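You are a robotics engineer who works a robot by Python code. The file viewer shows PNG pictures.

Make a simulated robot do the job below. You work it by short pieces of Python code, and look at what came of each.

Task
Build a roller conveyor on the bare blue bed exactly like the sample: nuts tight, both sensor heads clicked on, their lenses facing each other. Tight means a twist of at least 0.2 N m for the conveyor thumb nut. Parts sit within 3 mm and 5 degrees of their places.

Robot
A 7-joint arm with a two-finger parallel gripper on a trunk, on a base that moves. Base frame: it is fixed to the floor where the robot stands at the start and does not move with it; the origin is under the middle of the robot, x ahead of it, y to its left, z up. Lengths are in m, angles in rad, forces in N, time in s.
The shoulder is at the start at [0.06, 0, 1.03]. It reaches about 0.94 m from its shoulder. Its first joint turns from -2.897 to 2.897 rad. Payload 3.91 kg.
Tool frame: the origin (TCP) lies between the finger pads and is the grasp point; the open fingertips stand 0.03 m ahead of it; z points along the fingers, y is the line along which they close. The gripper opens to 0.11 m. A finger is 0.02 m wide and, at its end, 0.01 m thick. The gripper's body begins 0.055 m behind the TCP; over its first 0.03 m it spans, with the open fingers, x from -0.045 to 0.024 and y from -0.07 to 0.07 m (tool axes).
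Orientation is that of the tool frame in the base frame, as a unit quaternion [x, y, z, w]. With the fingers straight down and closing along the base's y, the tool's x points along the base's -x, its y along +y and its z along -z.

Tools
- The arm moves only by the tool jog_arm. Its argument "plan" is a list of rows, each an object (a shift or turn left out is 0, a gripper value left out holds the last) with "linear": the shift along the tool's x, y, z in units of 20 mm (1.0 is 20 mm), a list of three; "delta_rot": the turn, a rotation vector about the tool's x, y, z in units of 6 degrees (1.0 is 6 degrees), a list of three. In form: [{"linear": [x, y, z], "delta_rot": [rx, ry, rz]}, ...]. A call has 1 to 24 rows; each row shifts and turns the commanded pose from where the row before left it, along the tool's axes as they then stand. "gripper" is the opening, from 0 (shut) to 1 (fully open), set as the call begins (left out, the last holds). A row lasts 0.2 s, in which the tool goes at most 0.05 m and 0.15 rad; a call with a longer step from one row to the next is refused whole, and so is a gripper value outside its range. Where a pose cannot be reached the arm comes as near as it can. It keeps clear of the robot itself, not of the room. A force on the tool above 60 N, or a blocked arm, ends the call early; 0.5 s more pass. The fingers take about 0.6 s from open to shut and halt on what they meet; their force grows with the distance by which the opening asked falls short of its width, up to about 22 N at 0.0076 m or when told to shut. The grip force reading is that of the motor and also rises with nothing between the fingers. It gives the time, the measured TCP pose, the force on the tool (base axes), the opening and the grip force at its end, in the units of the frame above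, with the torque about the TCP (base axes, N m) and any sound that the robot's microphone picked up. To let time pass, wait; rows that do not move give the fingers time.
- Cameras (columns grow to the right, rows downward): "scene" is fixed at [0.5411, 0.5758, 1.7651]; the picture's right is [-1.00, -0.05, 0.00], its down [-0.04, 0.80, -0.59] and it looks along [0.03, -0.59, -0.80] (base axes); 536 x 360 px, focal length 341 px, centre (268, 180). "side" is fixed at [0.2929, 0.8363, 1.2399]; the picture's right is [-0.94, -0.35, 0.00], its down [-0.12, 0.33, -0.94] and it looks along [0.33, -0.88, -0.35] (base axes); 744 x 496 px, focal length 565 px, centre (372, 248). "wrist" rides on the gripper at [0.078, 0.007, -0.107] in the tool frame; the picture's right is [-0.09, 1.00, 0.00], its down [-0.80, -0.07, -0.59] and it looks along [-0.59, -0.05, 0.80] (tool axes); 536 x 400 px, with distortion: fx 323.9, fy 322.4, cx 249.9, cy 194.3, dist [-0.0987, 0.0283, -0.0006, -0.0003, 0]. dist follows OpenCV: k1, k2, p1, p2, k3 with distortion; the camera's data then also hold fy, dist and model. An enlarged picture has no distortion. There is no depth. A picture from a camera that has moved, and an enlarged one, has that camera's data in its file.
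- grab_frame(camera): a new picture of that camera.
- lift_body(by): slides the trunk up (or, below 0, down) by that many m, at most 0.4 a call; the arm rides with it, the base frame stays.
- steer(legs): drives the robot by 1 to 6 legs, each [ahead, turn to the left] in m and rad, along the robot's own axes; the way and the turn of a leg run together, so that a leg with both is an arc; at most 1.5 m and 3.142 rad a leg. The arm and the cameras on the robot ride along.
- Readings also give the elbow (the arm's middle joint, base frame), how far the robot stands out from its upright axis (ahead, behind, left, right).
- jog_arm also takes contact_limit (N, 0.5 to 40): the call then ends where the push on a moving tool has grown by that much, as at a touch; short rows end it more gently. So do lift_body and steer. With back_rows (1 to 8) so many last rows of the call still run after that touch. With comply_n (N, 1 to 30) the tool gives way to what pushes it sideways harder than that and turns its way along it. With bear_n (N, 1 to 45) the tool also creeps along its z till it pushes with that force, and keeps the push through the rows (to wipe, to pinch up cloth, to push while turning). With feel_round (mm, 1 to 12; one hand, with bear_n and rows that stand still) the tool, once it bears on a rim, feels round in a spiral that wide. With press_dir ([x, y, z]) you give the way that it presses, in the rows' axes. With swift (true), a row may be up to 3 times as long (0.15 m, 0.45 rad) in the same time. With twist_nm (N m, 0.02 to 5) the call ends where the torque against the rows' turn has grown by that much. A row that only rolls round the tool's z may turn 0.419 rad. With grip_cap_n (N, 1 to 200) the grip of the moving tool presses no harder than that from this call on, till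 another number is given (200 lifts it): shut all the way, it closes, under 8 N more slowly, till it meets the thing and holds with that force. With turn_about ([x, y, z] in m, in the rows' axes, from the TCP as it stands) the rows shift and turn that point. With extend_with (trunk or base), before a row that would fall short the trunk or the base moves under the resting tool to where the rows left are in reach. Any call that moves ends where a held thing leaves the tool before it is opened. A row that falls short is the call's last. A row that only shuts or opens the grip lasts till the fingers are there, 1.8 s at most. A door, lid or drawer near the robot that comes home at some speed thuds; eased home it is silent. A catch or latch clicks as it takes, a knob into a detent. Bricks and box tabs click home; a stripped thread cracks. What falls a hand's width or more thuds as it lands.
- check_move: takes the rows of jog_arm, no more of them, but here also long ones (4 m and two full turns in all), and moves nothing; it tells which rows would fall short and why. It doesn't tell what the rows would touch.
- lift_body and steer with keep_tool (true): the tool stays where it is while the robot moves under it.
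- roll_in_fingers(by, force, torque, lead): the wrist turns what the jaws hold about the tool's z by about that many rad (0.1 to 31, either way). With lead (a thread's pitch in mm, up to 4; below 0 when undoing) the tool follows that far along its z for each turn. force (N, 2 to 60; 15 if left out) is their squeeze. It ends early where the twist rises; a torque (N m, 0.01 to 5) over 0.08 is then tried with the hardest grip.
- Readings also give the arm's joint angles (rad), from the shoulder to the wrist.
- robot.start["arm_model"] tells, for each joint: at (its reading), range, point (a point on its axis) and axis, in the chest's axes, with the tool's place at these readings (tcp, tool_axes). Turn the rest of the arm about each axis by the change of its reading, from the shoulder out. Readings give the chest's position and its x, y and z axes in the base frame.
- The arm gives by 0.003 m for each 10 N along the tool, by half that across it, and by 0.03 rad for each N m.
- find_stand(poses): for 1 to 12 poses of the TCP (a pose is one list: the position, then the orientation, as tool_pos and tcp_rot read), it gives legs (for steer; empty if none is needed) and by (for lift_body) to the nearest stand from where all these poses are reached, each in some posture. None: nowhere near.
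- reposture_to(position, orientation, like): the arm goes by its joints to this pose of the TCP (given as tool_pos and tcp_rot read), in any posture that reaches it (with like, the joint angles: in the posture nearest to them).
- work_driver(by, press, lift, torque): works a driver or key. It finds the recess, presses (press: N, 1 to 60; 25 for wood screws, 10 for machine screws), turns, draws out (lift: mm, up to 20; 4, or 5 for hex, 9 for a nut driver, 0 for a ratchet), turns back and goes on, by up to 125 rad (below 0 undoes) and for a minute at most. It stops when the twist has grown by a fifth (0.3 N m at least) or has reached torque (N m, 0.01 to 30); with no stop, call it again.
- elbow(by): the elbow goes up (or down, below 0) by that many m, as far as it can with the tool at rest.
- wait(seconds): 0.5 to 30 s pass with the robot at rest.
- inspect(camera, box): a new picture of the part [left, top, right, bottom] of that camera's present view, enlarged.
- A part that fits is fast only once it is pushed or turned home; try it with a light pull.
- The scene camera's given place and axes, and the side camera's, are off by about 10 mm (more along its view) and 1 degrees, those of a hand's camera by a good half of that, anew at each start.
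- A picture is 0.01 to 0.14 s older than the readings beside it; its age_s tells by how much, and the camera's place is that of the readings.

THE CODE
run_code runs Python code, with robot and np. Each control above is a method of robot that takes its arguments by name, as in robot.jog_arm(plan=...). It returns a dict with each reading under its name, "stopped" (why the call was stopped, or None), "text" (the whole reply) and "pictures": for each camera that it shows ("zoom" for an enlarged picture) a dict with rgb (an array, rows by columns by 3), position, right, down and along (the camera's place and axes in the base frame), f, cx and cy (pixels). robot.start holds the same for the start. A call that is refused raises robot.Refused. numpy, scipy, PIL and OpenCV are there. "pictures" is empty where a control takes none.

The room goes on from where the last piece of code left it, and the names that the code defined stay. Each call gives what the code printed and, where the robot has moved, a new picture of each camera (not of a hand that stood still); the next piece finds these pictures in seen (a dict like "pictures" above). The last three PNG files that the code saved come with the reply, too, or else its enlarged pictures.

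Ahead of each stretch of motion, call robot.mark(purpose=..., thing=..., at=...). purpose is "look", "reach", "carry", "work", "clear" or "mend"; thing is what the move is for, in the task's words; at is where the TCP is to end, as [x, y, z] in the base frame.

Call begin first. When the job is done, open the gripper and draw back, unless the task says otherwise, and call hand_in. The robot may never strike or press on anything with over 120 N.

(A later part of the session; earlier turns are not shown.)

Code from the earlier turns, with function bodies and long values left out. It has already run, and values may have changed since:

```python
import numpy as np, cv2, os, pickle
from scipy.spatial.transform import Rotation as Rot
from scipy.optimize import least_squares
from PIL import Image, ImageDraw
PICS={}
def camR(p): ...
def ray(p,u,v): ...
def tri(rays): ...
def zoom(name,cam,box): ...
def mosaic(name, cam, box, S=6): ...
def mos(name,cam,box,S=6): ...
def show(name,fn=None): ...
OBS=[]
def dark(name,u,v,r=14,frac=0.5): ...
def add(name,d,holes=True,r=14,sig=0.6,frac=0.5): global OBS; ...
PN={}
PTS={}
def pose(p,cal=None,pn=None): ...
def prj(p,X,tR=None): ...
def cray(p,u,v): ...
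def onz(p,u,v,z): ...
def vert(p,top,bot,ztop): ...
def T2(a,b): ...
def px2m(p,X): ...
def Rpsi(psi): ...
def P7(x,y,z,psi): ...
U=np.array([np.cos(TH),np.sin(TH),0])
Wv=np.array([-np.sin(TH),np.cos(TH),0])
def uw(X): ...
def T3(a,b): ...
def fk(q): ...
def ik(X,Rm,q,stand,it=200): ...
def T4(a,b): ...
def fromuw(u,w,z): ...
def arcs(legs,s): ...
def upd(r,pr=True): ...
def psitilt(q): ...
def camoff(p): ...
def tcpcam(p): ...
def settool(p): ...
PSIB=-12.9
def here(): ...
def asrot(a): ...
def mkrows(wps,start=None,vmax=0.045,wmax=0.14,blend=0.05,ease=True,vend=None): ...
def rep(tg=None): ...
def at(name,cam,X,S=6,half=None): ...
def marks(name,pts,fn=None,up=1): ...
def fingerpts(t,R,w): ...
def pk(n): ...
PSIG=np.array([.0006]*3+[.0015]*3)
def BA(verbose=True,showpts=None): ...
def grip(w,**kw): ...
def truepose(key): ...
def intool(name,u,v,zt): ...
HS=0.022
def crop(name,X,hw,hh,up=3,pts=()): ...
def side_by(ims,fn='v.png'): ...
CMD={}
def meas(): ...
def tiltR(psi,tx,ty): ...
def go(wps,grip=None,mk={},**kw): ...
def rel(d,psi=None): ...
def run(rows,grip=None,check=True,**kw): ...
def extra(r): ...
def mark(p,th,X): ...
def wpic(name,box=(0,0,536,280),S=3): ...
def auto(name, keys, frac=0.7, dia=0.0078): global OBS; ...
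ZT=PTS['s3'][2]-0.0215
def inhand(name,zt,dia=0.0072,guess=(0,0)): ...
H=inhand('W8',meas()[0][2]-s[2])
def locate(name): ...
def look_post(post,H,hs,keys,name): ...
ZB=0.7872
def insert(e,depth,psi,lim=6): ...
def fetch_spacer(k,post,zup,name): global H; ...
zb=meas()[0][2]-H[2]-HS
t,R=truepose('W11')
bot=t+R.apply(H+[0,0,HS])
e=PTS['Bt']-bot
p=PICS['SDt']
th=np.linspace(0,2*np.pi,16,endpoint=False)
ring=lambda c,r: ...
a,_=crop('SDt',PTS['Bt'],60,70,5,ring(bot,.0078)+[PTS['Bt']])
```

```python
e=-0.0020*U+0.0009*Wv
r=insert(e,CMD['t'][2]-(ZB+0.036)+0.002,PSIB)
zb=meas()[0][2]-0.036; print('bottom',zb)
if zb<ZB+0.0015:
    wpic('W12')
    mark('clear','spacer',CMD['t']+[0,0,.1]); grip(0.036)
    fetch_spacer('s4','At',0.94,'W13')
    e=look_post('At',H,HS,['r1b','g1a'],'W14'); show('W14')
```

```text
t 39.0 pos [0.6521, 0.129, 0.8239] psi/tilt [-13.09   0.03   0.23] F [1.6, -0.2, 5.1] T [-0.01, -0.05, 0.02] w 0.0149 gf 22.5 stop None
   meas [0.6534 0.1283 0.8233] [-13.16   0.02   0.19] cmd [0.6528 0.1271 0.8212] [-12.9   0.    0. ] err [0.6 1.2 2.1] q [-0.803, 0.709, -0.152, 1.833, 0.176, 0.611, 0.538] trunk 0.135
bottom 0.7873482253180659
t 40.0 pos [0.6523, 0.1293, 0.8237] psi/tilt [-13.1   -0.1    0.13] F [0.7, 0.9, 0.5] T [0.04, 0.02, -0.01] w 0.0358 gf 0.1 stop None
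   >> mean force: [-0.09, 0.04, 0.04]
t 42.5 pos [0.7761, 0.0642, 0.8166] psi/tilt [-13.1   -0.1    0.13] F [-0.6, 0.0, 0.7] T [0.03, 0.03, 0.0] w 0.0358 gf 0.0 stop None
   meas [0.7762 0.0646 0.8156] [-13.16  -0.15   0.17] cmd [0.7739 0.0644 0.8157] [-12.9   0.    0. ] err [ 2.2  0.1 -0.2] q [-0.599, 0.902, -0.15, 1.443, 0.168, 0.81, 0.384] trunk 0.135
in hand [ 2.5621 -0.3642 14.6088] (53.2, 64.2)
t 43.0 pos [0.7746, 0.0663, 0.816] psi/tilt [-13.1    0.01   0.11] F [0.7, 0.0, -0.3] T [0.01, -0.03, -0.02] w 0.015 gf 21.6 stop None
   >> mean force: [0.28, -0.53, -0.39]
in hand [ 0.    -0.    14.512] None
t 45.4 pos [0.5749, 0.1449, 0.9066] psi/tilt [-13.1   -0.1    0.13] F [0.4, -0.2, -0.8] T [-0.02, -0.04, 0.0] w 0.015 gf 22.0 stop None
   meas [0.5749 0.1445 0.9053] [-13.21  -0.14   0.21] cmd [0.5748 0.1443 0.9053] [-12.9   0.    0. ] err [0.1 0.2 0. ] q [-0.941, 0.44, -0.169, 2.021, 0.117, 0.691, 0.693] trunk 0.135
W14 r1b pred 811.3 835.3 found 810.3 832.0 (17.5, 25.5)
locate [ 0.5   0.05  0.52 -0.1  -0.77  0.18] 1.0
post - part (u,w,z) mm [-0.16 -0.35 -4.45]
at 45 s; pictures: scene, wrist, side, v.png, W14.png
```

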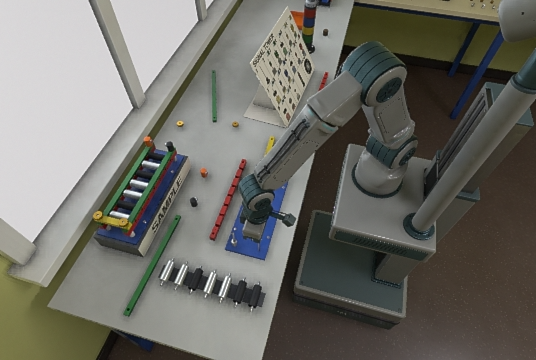

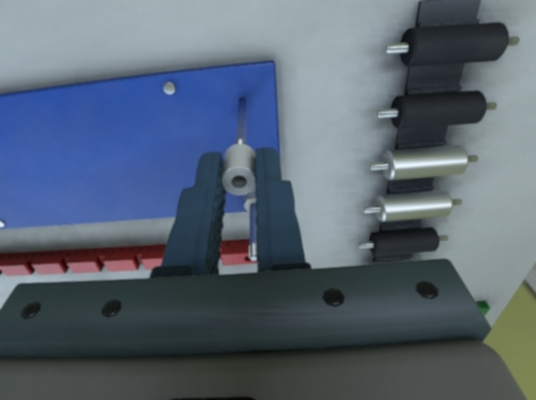

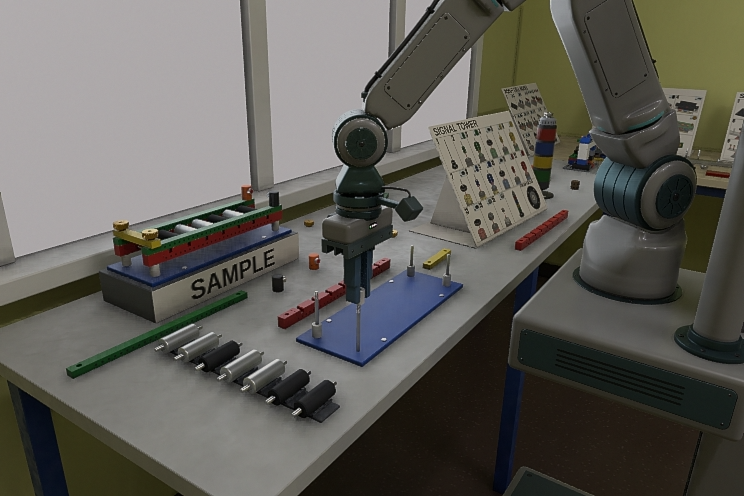

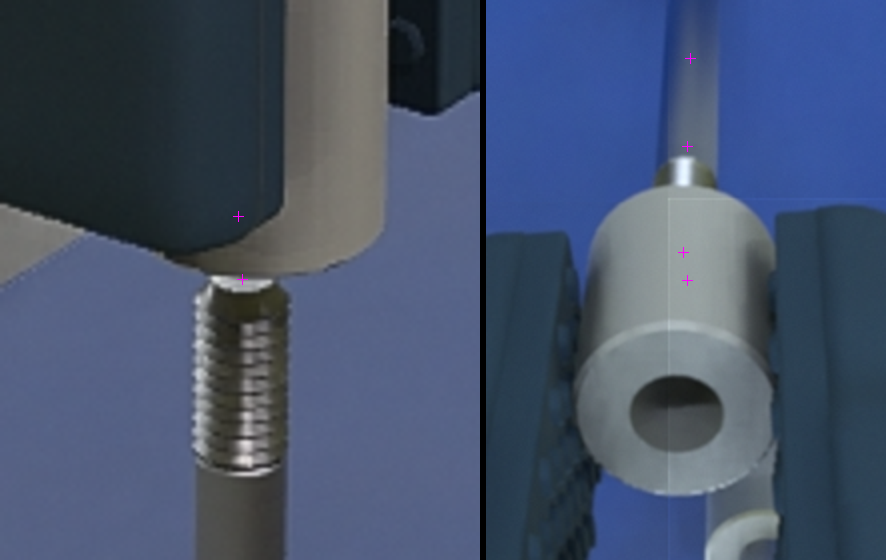

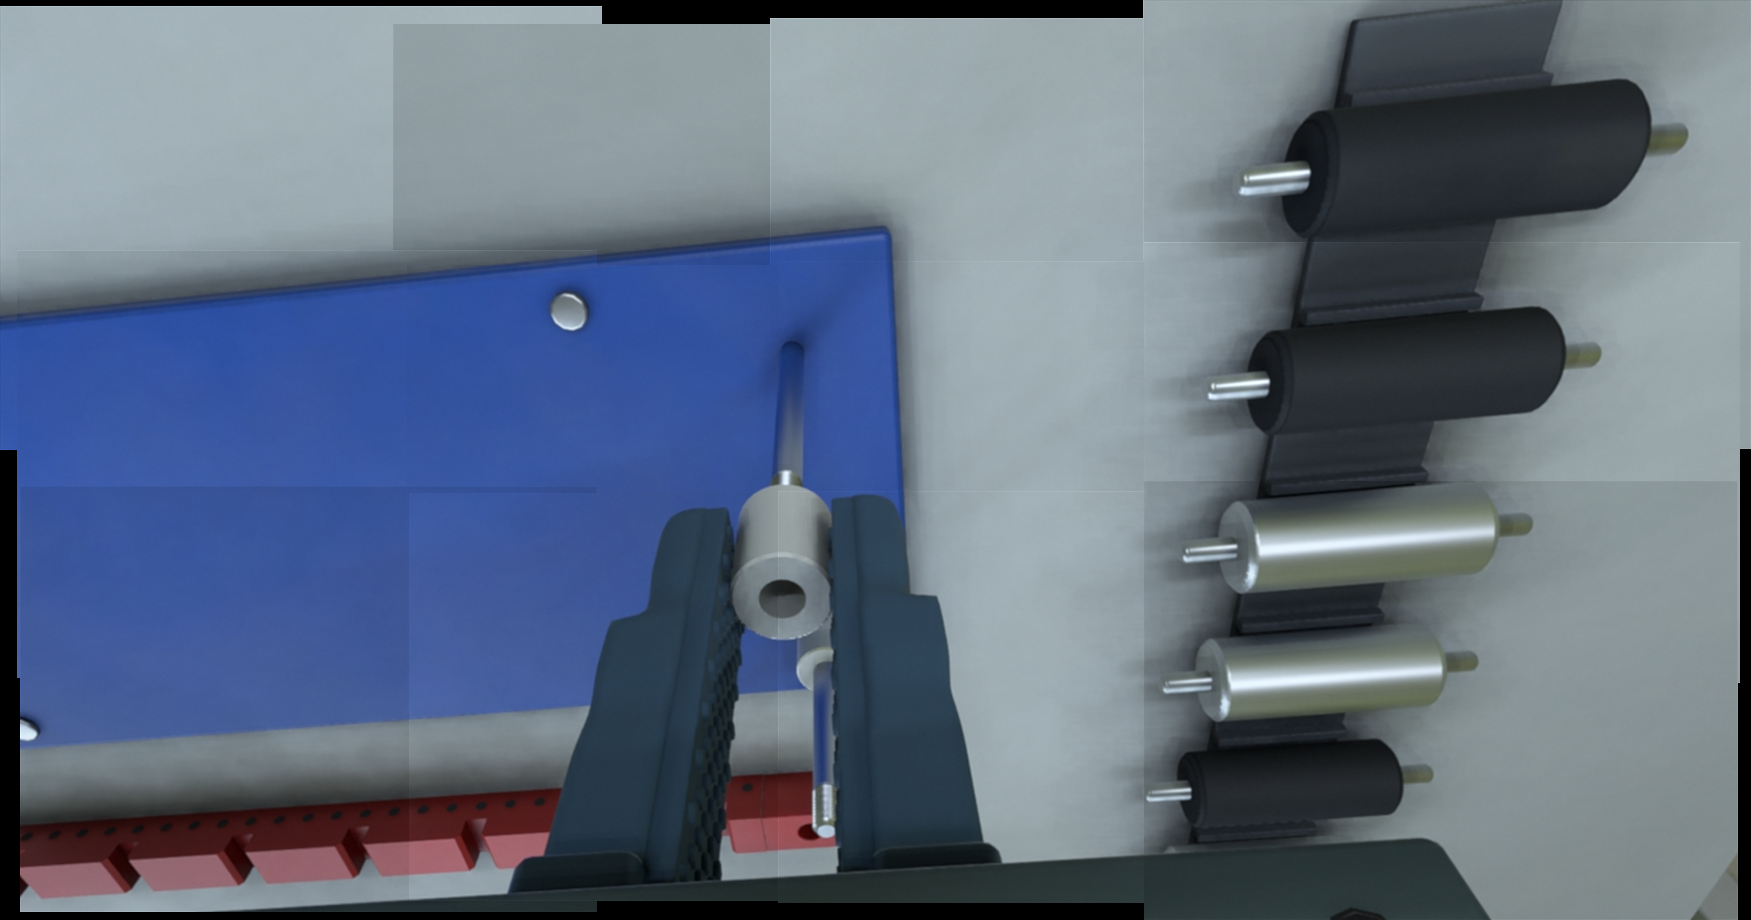

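```python
OBS=[o for o in OBS if o[0]!='W14']
add('W14',dict(rA=(570,312),Bt=(825.5,830)),holes=False,sig=1.0)
t,R=locate('W14')
a,b,ee=dark('W14',782,598,36,0.7); H=intool('W14',a,b,0.0145); print(a,b,ee,H)
bot=t+R.apply(H+[0,0,HS]); e=PTS['At']-bot; print(uw(e)*1000)
a,_=crop('SDt',PTS['At'],60,70,4,ring(bot,.0078)+[PTS['At']]); side_by([a])
```

```text
locate [ 0.8   0.09  0.45 -0.45 -0.31  0.68] 2.1
782.1642990112305 598.9265289306641 (39.8, 48.9) [ 0.0016 -0.0002  0.0145]
[ 1.1284 -0.2254 -4.4081]
at 45 s; pictures: v.png
```

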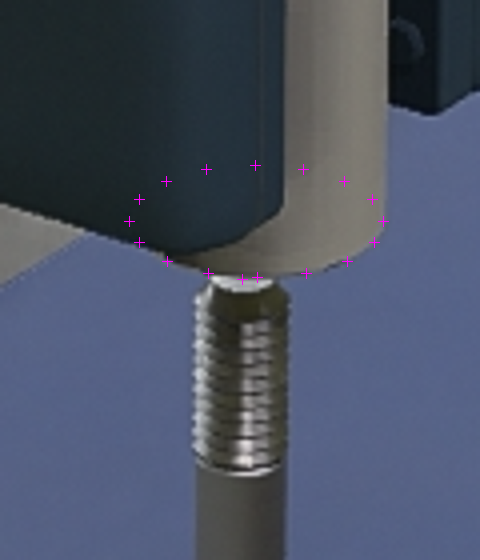

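```python
r=insert(e,CMD['t'][2]-(ZB+0.0365)+0.0015,PSIB)
zb=meas()[0][2]-0.0365; print('bottom',zb)
def barpose(a,b):
    d=PTS[b]-PTS[a]; return (PTS[a]+PTS[b])/2, float(np.degrees(np.arctan2(-d[0],d[1])))
for a,b in (('r1a','r1b'),('r2a','r2b'),('g1a','g1b'),('g2a','g2b'),('ya','yb'),('Ct','At'),('Dt','Bt')): print(a,barpose(a,b))
if zb<ZB+0.0015:
    mark('clear','spacer',CMD['t']+[0,0,.1]); grip(0.036)
    c,al=barpose('r1a','r1b'); tg=np.r_[c[:2],ZT+0.034]-0.001*U
    mark('reach','red rail',tg)
    go([(CMD['t']*[1,1,0]+[0,0,.93],PSIB,0.025),(tg*[1,1,0]+[0,0,.93],al+90,0.05),(tg+[0,0,.02],al+90,.01),(tg,al+90)])
    wpic('W15'); marks('W15',[c+Rpsi(al).apply([sx*.008,k*.01,0]) for sx in(-1,1) for k in range(-7,8)])
```

```text
t 49.2 pos [0.5757, 0.1444, 0.8233] psi/tilt [-13.09  -0.09   0.24] F [-2.7, 2.3, 3.8] T [0.04, 0.07, -0.04] w 0.015 gf 22.1 stop None
   meas [0.5762 0.1437 0.8226] [-13.19  -0.14   0.26] cmd [0.5758 0.1438 0.8222] [-12.9   0.    0. ] err [ 0.3 -0.1  0.4] q [-0.897, 0.611, -0.122, 2.044, 0.161, 0.496, 0.649] trunk 0.135
bottom 0.7861284854438211
r1a (array([ 0.6879, -0.0468,  0.7987]), -13.162414469612921)
r2a (array([ 0.3612, -0.5786,  0.7987]), -15.460313440829601)
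g1a (array([0.8884, 0.1933, 0.7908]), -14.650606063813491)
g2a (array([ 0.8138, -0.5731,  0.7908]), 8.580279700944166)
ya (array([ 0.5605, -0.2805,  0.7907]), -10.907507673592514)
Ct (array([ 0.5412, -0.0017,  0.8577]), -12.94767987927691)
Dt (array([ 0.619 , -0.0196,  0.8577]), -12.957080815657372)
t 50.2 pos [0.5759, 0.1444, 0.8232] psi/tilt [-13.1    0.01   0.11] F [-0.6, 1.2, -0.3] T [-0.01, -0.02, -0.02] w 0.0359 gf 0.1 stop None
   >> mean force: [-0.39, 0.54, 0.05]
t 54.4 pos [0.6874, -0.0472, 0.8133] psi/tilt [76.93 -0.02 -0.16] F [-0.3, -0.2, -0.1] T [0.01, 0.0, 0.0] w 0.0359 gf 0.0 stop None
   meas [ 0.688  -0.0467  0.8132] [76.77 -0.01 -0.16] cmd [ 0.6869 -0.0466  0.8137] [76.84  0.    0.  ] err [ 1.  -0.1 -0.5] q [-0.255, 0.702, 0.098, 1.888, -0.122, 0.555, -1.143] trunk 0.135
at 54 s; pictures: scene, wrist, side, W15.png
```

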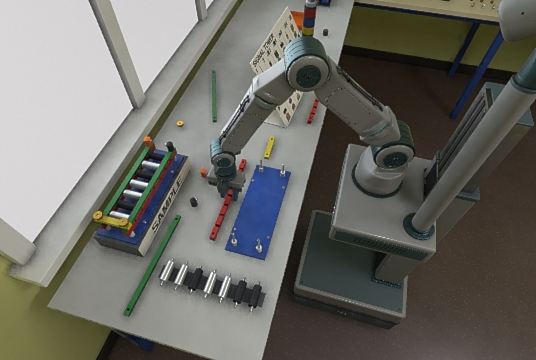

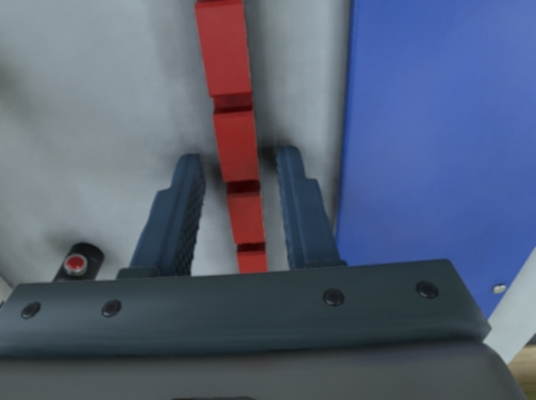

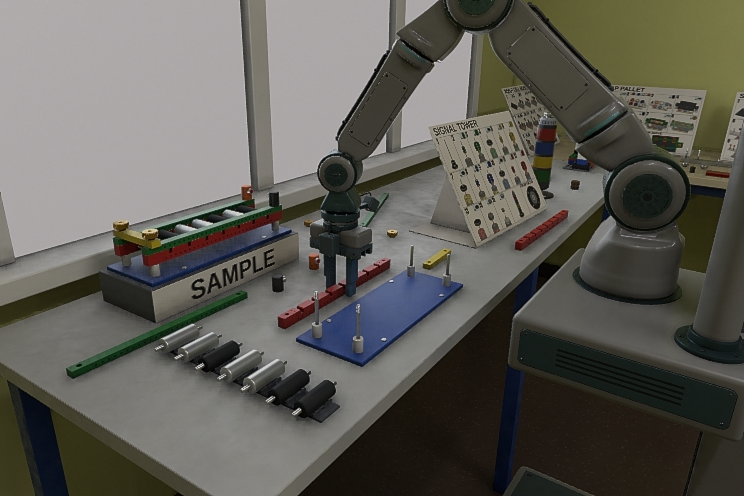

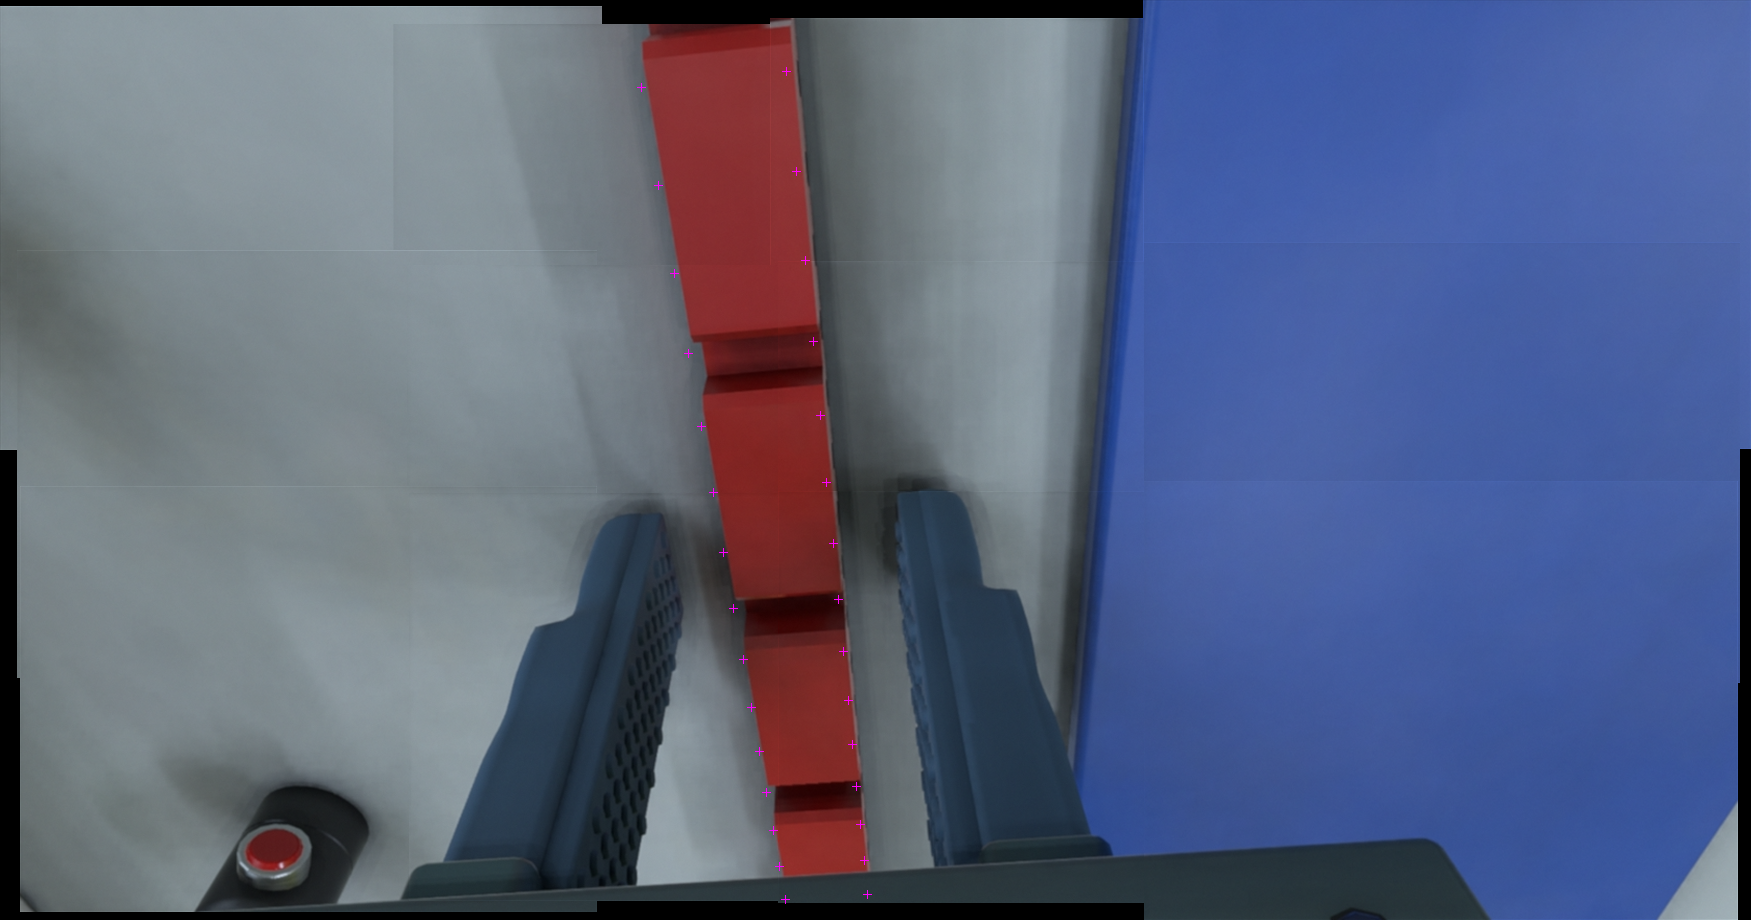

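```python
c,al=barpose('r1a','r1b'); Ra=Rot.from_euler('z',al,degrees=True)
def railpts(c,Ra,ks,dz=(0,),side=-1,hw=0.008): return [c+Ra.apply([side*hw,k,-z]) for k in ks for z in dz]
pts=railpts(c,Ra,np.arange(-3,4)*0.04,dz=(0,.005,.010,.019))
ims=[crop('SD0',c+Ra.apply([0,k*.04,-.005]),50,45,4,pts)[0] for k in (3,0,-3)]; side_by(ims)
t,R=meas(); q=at('SD15','side',t-[0,0,.02],half=(40,28)); q['pk']='W15'; q['tool_pos']=PICS['W15']['tool_pos']
marks('SD15',fingerpts(PICS['W15']['tool_pos'],R,.0359),up=2)
c2,al2=barpose('r2a','r2b'); Ra2=Rot.from_euler('z',al2,degrees=True)
pts2=railpts(c2,Ra2,np.arange(-3,4)*0.04,side=1)+railpts(c2,Ra2,np.arange(-3,4)*0.04,side=-1)
p=PICS['W1']; off=-PN['W1'][:3]
crop('W1',c2,400,70,2,[x+off for x in pts2+[PTS['r2a'],PTS['r2b']]])[0].save('w1n.png')
```

```text
at 54 s; pictures: v.png, SD15.png, w1n.png
```

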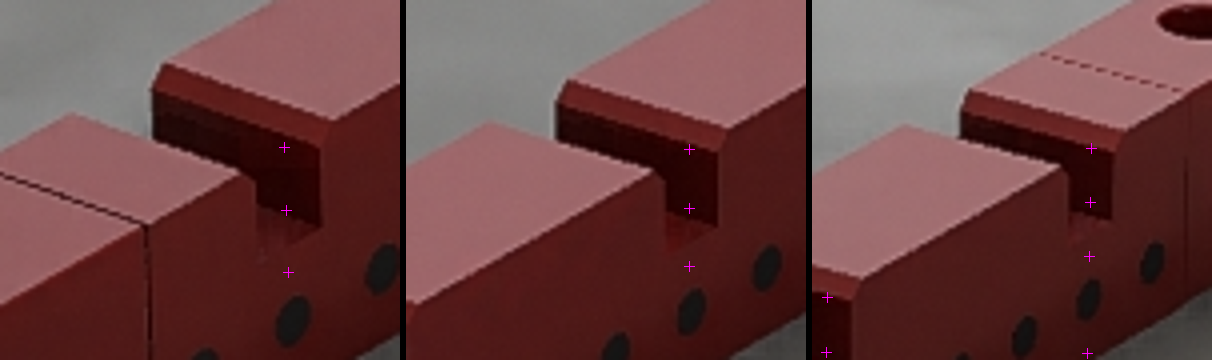

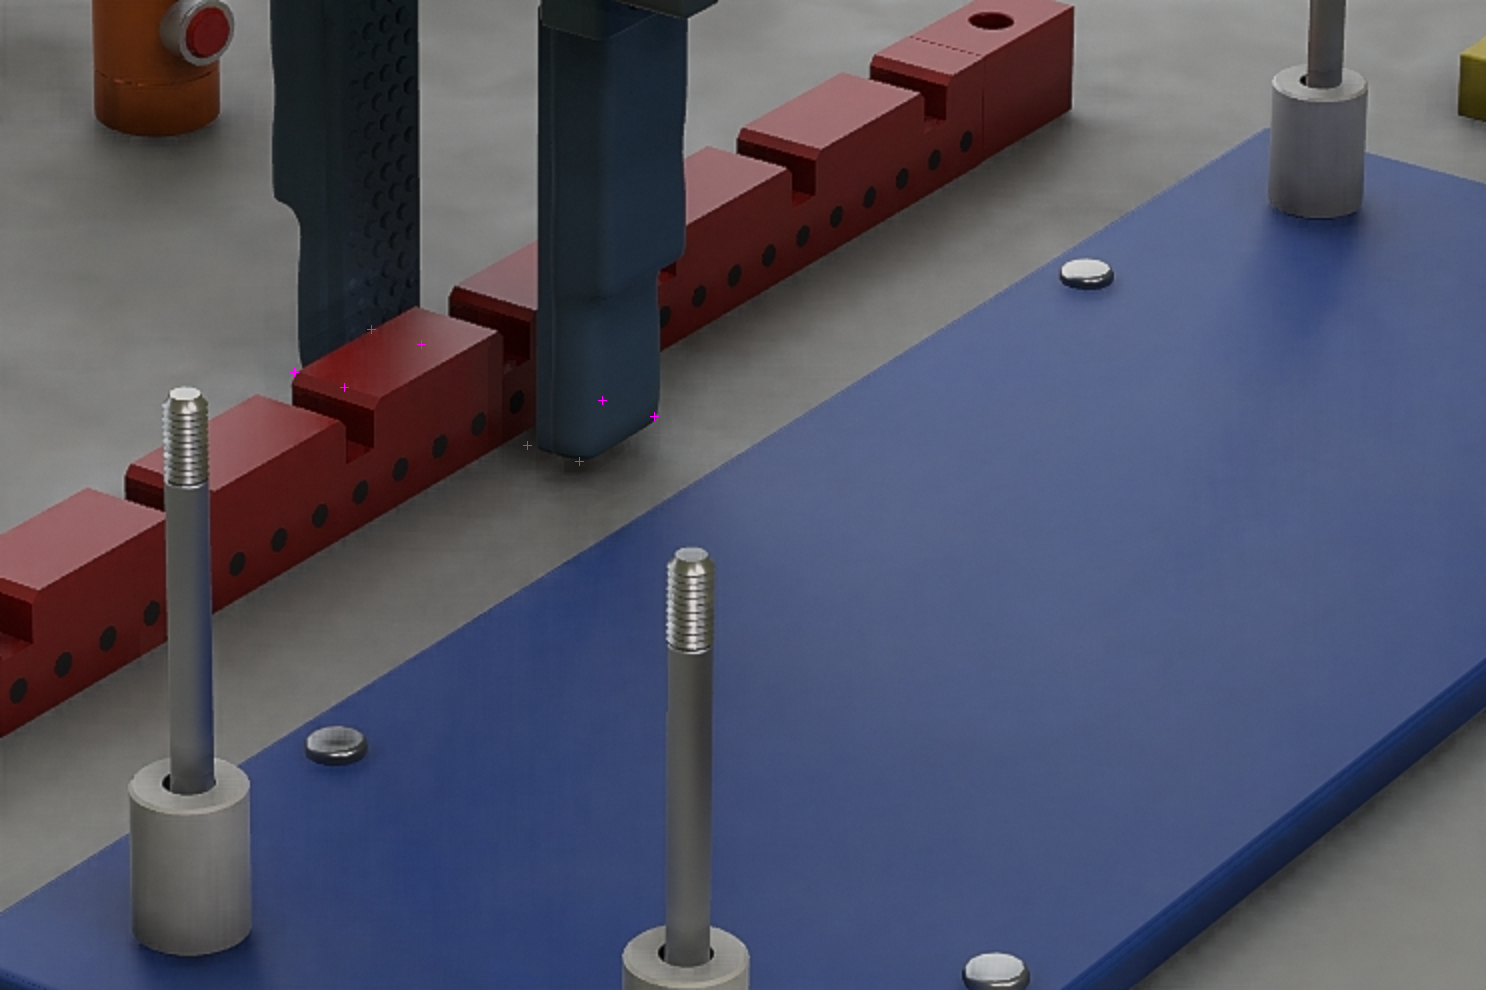

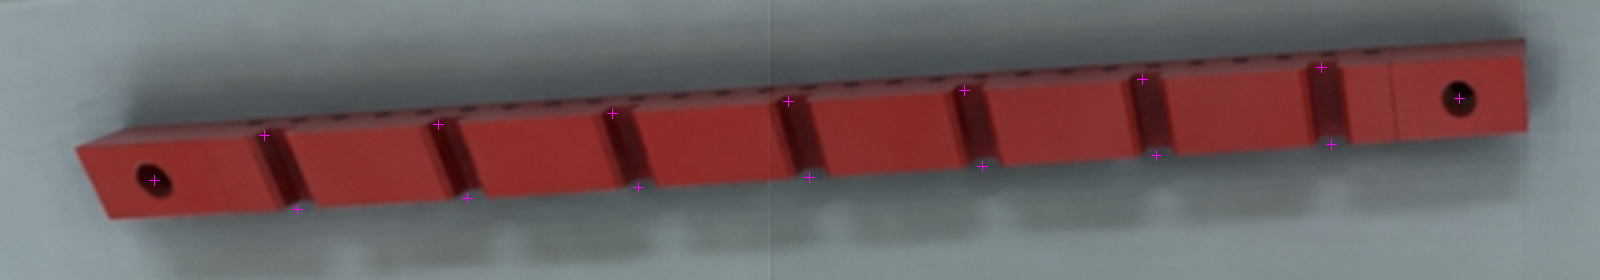

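```python
zt=PICS['W15']['tool_pos'][2]-PTS['r1a'][2]
print([intool('W15',u,v,zt).round(4) for u,v in ((755,330),(764,391),(788,594),(797,634),(813,782),(818,807))])
r=grip(0)
cb,alb=barpose('Dt','Bt'); PSR=alb+90
Hr=np.array([-0.0021,0,zt])
tg=np.r_[cb[:2],PTS['Bt'][2]+0.005+0.019]-Rpsi(PSR).apply(Hr)
mark('carry','red rail',[tg[0],tg[1],0.843])
go([(CMD['t']*[1,1,0]+[0,0,0.92],CMD['R'],.03),(tg+[0,0,.018],PSR,.015),(tg,PSR)])
def look_rail(pa,pb,Hr,hh,L=0.2995,nm='R'):
    t,R=meas(); ha=t+R.apply(Hr+[L/2,0,0]); hb=t+R.apply(Hr-[L/2,0,0])
    if np.linalg.norm(ha-PTS[pa])>np.linalg.norm(hb-PTS[pa]): ha,hb=hb,ha
    out={}; rows=[]
    for cam,cn in (('side','SD'),('scene','SC')):
        ims=[]
        for k,h in ((pa,ha),(pb,hb)):
            n=nm+cn+k; at(n,cam,h-[0,0,.012],half=(30,25))
            im,inf=crop(n,h-[0,0,.012],75,75,3,[h,PTS[k]]) if cam=='side' else crop(n,h-[0,0,.012],45,45,5,[h,PTS[k]]); ims.append(im)
            u,v=prj(PICS[n],h); a,b,e=dark(n,u,v,24 if cam=='side' else 16)
            if e is not None: a,b,e=dark(n,a,b,24 if cam=='side' else 16)
            print(n,'pred',round(u,1),round(v,1),'found',round(a,1),round(b,1),e,inf)
            if e is not None: out.setdefault(k,[]).append((n,a,b))
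        rows+=ims
    side_by(rows); res={}
    for k,h in ((pa,ha),(pb,hb)):
        ob=out.get(k,[])
        for n,a,b in ob: print('  ',n,'post-hole at model z',(uw(PTS[k]-onz(n,a,b,h[2]))*1000).round(2))
        if len(ob)==2:
            X,e=tri([cray(*o_) for o_ in ob]); res[k]=X; print(k,'post-hole',(uw(PTS[k]-X)*1000).round(2),'dz model',round((X-h)[2]*1000,2),np.round(np.array(e)*1000,2))
    return res,out,(ha,hb)
res,out,hh=look_rail('Dt','Bt',Hr,.019)
```

```text
[array([0.0424, 0.0009, 0.0151]), array([0.0343, 0.0011, 0.0151]), array([0.002 , 0.0007, 0.0151]), array([-0.0056,  0.0013,  0.0151]), array([-0.0382,  0.0007,  0.0151]), array([-0.0446,  0.001 ,  0.0151])]
t 54.9 pos [0.6873, -0.047, 0.8133] psi/tilt [76.93  0.14 -0.18] F [0.8, -0.4, -0.1] T [-0.02, -0.02, 0.02] w 0.0157 gf 21.8 stop None
   >> mean force: [0.09, 0.07, -0.07]
t 56.8 pos [0.6182, -0.0209, 0.9064] psi/tilt [76.93 -0.02 -0.16] F [-0.4, -0.3, -2.0] T [0.01, 0.01, -0.01] w 0.0158 gf 22.2 stop None
   meas [ 0.6187 -0.0204  0.9052] [76.89  0.04 -0.08] cmd [ 0.6185 -0.0216  0.9039] [77.04  0.    0.  ] err [0.2 1.2 1.3] q [-0.279, 0.401, 0.152, 2.089, -0.101, 0.656, -1.077] trunk 0.135
RSDDt pred 179.8 116.1 found 179.5 113.2 (7.7, 23.9) (103, 75, 3)
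RSDBt pred 177.3 110.1 found 176.9 104.5 (12.8, 30.7) (103, 77, 3)
RSCDt pred 181.4 134.7 found 180.4 131.9 (10.0, 13.1) (136, 103, 5)
RSCBt pred 179.8 136.8 found 178.2 132.8 (13.8, 16.0) (136, 103, 5)
   RSDDt post-hole at model z [ -1.09   1.29 -39.69]
   RSCDt post-hole at model z [ -0.68   0.61 -39.69]
Dt post-hole [ -0.58   0.33 -40.05] dz model 0.36 [0.02 0.02]
   RSDBt post-hole at model z [ -2.68   1.58 -25.12]
   RSCBt post-hole at model z [ -1.8    0.68 -25.12]
Bt post-hole [ -1.63   0.32 -25.83] dz model 0.71 [0.02 0.02]
at 57 s; pictures: scene, wrist, side, v.png
```

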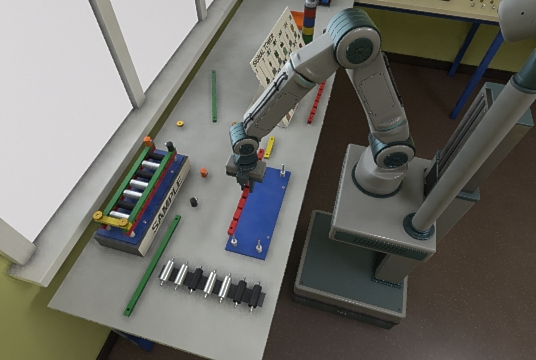

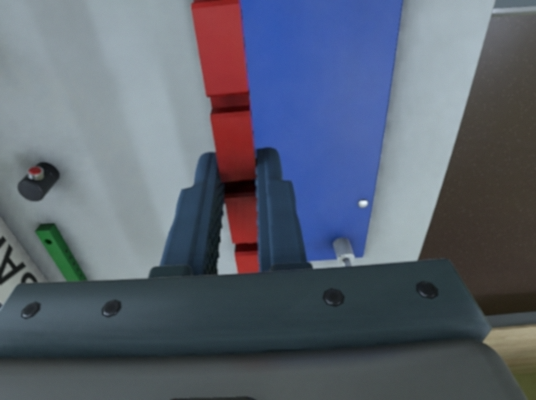

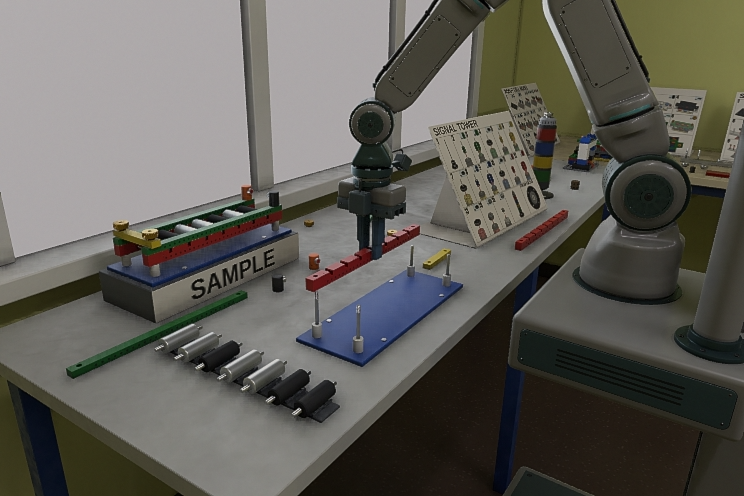

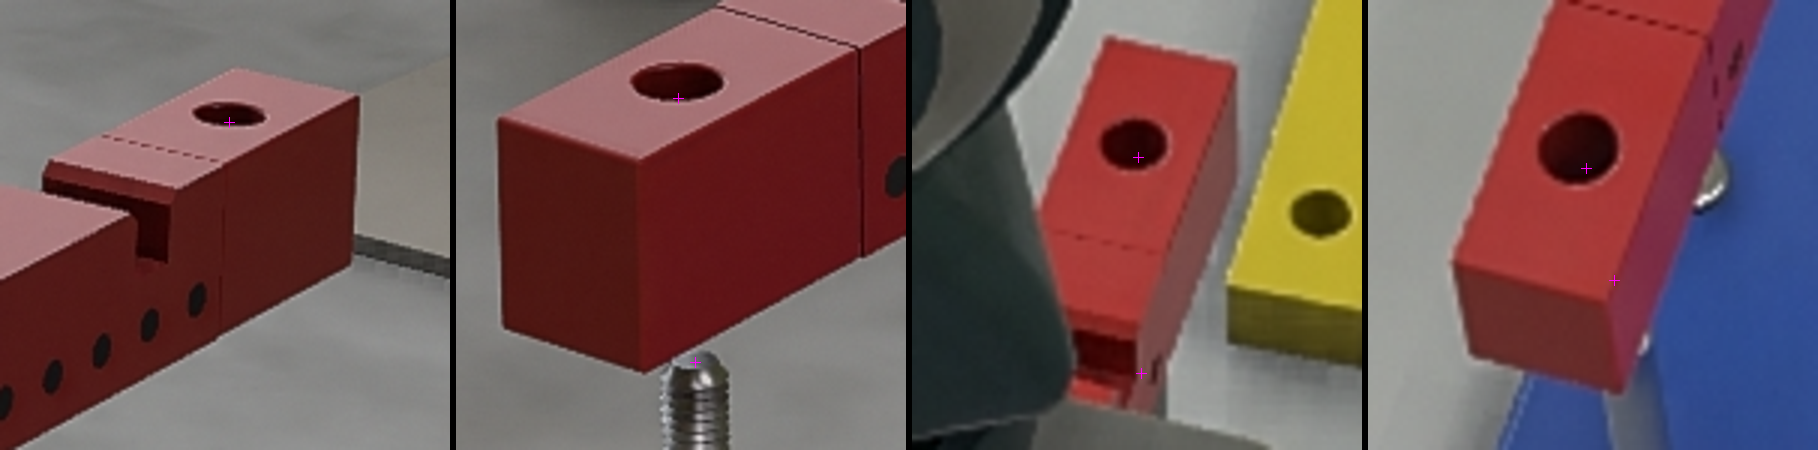

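```python
def rail_insert(res,pa,pb,ztop,lim=6,over=0.0015):
    ea,eb=PTS[pa]-res[pa],PTS[pb]-res[pb]
    da=PTS[pb]-PTS[pa]; db=res[pb]-res[pa]
    dpsi=np.arctan2(da[1],da[0])-np.arctan2(db[1],db[0]); Rz=Rot.from_euler('z',dpsi)
    cm=(res[pa]+res[pb])/2; t,_=meas(); cnew=t+Rz.apply(cm-t)
    e=(PTS[pa]+PTS[pb])/2-cnew; depth=cm[2]-ztop+over; print('shift',uw(e)[:2]*1000,'dpsi',np.degrees(dpsi),'depth',depth)
    Rn=Rz*CMD['R']; t0=CMD['t']+np.r_[e[:2],0]; z0=t[2]
    r=go([(t0-[0,0,.0015],Rn,0.001),(t0-[0,0,depth],Rn)],mk=dict(vmax=0.006),contact_limit=lim)
    print('top now at',cm[2]+meas()[0][2]-z0); return r
r=rail_insert(res,'Dt','Bt',0.8275)
at('a','side',PTS['Bt']-[0,0,.05],half=(40,40)); at('b','side',PTS['Dt']-[0,0,.04],half=(40,40)); side_by([Image.fromarray(PICS[k]['rgb']) for k in 'ab'])
```

```text
shift [-1.1009  0.321 ] dpsi 0.20153344433298576 depth 0.06464159048955836
t 60.3 pos [0.6173, -0.0189, 0.8438] psi/tilt [76.93 -0.02 -0.16] F [-0.5, 0.7, -1.4] T [0.01, 0.0, 0.0] w 0.0158 gf 22.2 stop stopped in row 13: the force on the tool changed by as much as was asked; the commanded pose now lies on the row's line, as far along as the tool got
   meas [ 0.6188 -0.0187  0.8428] [76.82 -0.02 -0.12] cmd [ 0.6175 -0.021   0.8428] [77.24  0.    0.  ] err [1.3 2.3 0. ] q [-0.323, 0.534, 0.105, 2.114, -0.117, 0.497, -1.059] trunk 0.135
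top now at 0.8282822968284896
at 60 s; pictures: scene, wrist, side, v.png
```

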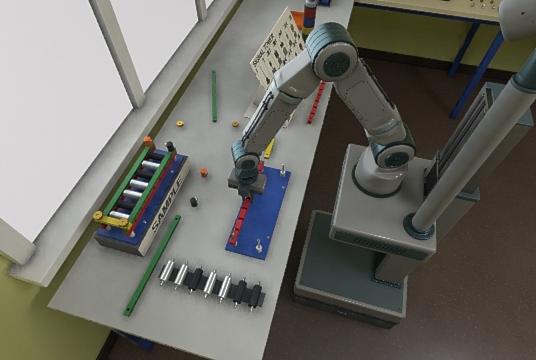

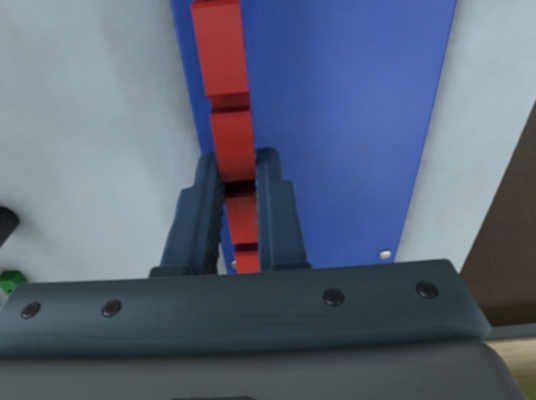

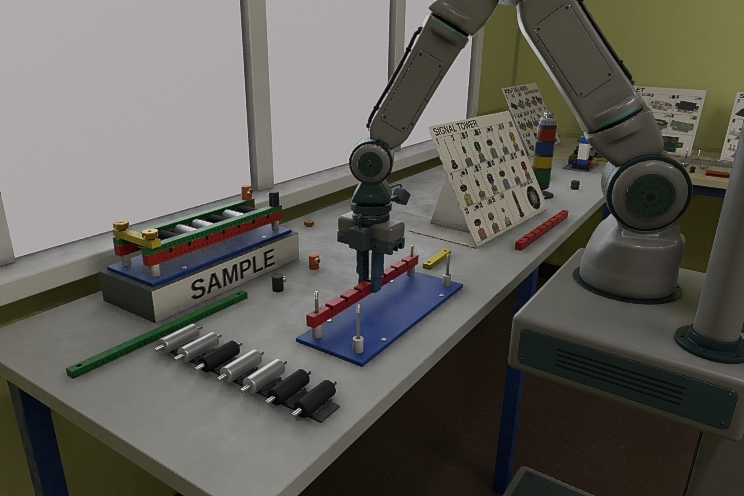

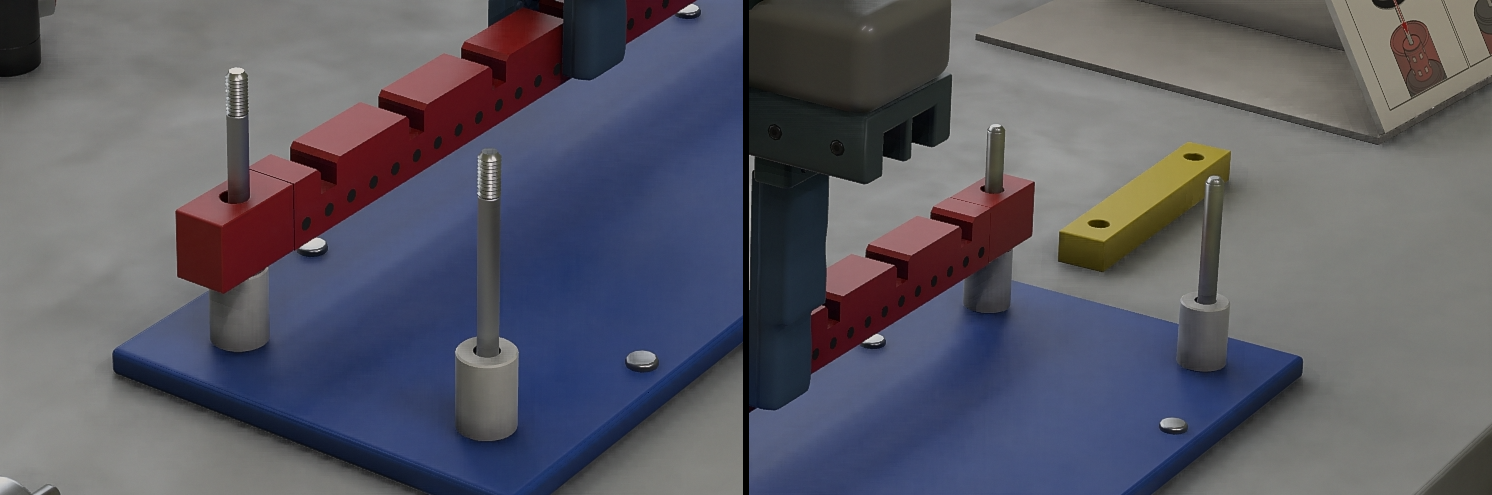

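```python
mark('clear','red rail',CMD['t']+[0,0,.06]); grip(0.036)
c,al=barpose('r2a','r2b'); tg=np.r_[c[:2],ZT+0.034]
mark('reach','red rail',tg)
go([(CMD['t']*[1,1,0]+[0,0,.92],CMD['R'],0.04),(tg*[1,1,0]+0.04*Wv+[0,0,.91],al+90,0.07),(tg+[0,0,.02],al+90,.01),(tg,al+90)])
q=wpic('W16',box=(160,0,338,270)); Ra=Rot.from_euler('z',al,degrees=True)
marks('W16',[c+Ra.apply([sx*.008,k*.01,0]) for sx in(-1,1) for k in range(-7,8)])
```

```text
t 60.8 pos [0.6174, -0.0206, 0.8439] psi/tilt [76.93 -0.02 -0.16] F [0.1, -0.2, 0.1] T [-0.02, -0.03, 0.01] w 0.0359 gf 0.1 stop None
   >> mean force: [-0.28, 0.04, -0.89]
t 65.2 pos [0.3594, -0.5792, 0.814] psi/tilt [74.63  0.07 -0.09] F [0.1, -1.1, 0.3] T [-0.01, 0.0, 0.02] w 0.0359 gf 0.1 stop None
   meas [ 0.3598 -0.5793  0.8123] [74.52  0.06 -0.15] cmd [ 0.3612 -0.5786  0.8137] [74.54  0.    0.  ] err [-1.3 -0.7 -1.4] q [0.958, 0.735, -0.08, 1.813, 0.099, 0.595, -2.635] trunk 0.135
at 65 s; pictures: scene, wrist, side, W16.png
```

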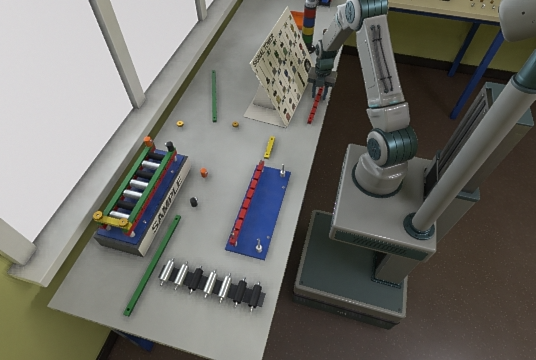

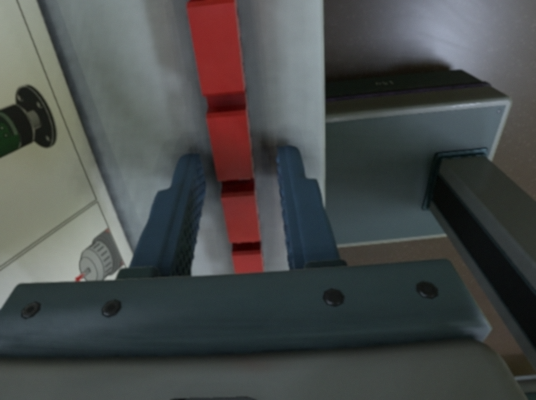

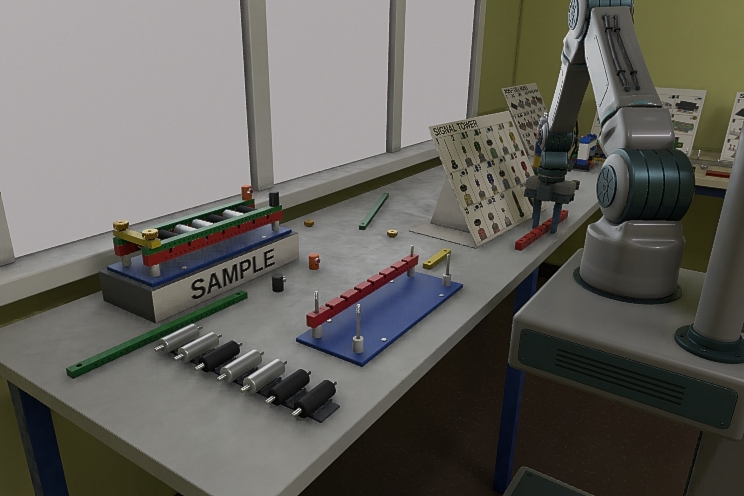

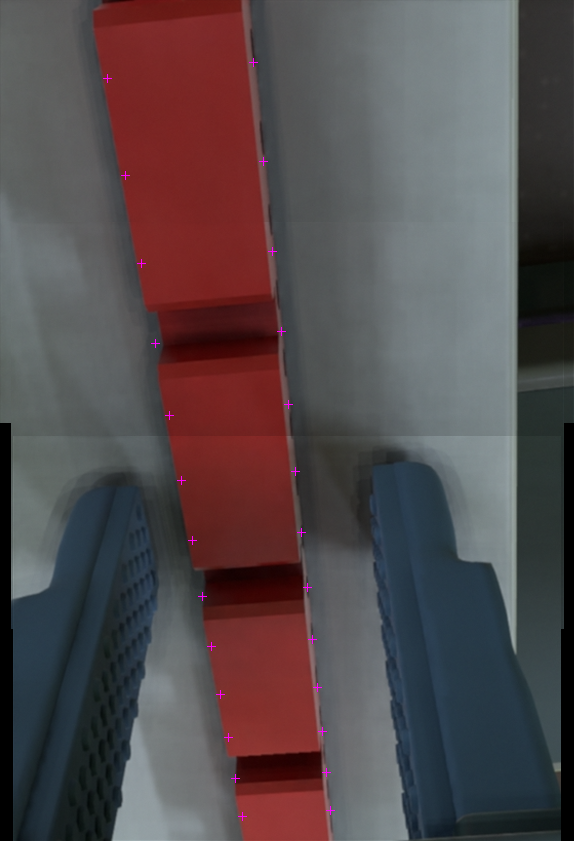

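```python
zt=meas()[0][2]-PTS['r2a'][2]
xs=[intool('W16',u,v,zt) for u,v in ((210,298),(220,358),(248,564),(257,613),(276,752),(281,780))]; print(np.round(xs,4))
x0=(xs[0][0]+xs[1][0]+xs[2][0]+xs[3][0])/4-0.02; print(x0)
r=grip(0); assert 0.014<r['gripper_width']<0.018
cb,alb=barpose('Ct','At'); PSR=alb+90+0.15
Hr=np.array([x0,0,zt])
tg=np.r_[cb[:2],PTS['At'][2]+0.004+0.019]-Rpsi(PSR).apply(Hr)-0.0008*Wv
mark('carry','red rail',[tg[0],tg[1],0.843])
go([(CMD['t']*[1,1,0]+[0,0,0.875],CMD['R'],.04),(fromuw(.528,-.27,.925),PSR,.1),(tg+[0,0,.022],PSR,.02),(tg,PSR)])
res,out,hh=look_rail('Ct','At',Hr,.019)
```

```text
[[ 0.0437 -0.0013  0.0136]
 [ 0.0359 -0.0012  0.0136]
 [ 0.0037 -0.0014  0.0136]
 [-0.0055 -0.0011  0.0136]
 [-0.0358 -0.0012  0.0136]
 [-0.0429 -0.001   0.0136]]
-0.000575243168948688
t 65.8 pos [0.3592, -0.5794, 0.8123] psi/tilt [74.63  0.07 -0.09] F [-0.1, 0.4, 0.2] T [-0.03, 0.01, -0.03] w 0.0159 gf 22.2 stop None
   >> mean force: [0.05, 0.37, 0.23]
t 69.8 pos [0.5419, -0.0032, 0.9019] psi/tilt [77.18 -0.21  0.27] F [0.0, -0.3, -2.5] T [0.0, 0.02, -0.03] w 0.016 gf 21.6 stop None
   meas [ 0.5415 -0.0024  0.9012] [77.13 -0.16  0.16] cmd [ 0.5409 -0.003   0.9014] [77.2  0.   0. ] err [ 0.6  0.6 -0.2] q [-0.258, 0.283, 0.264, 2.32, -0.129, 0.555, -0.958] trunk 0.135
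RSDCt pred 183.6 117.4 found 182.4 116.7 (8.1, 24.6) (106, 78, 3)
RSDAt pred 178.1 108.6 found 176.5 103.6 (13.5, 32.3) (102, 77, 3)
RSCCt pred 179.5 135.7 found 179.5 135.7 None (133, 104, 5)
RSCAt pred 178.6 141.1 found 176.9 137.5 (14.3, 16.0) (134, 107, 5)
   RSDCt post-hole at model z [ -1.22   0.48 -36.73]
   RSDAt post-hole at model z [ -2.15   2.19 -23.14]
   RSCAt post-hole at model z [ -1.49   1.68 -23.14]
At post-hole [ -1.47   1.37 -23.65] dz model 0.51 [0.09 0.09]
at 70 s; pictures: scene, wrist, side, v.png
```

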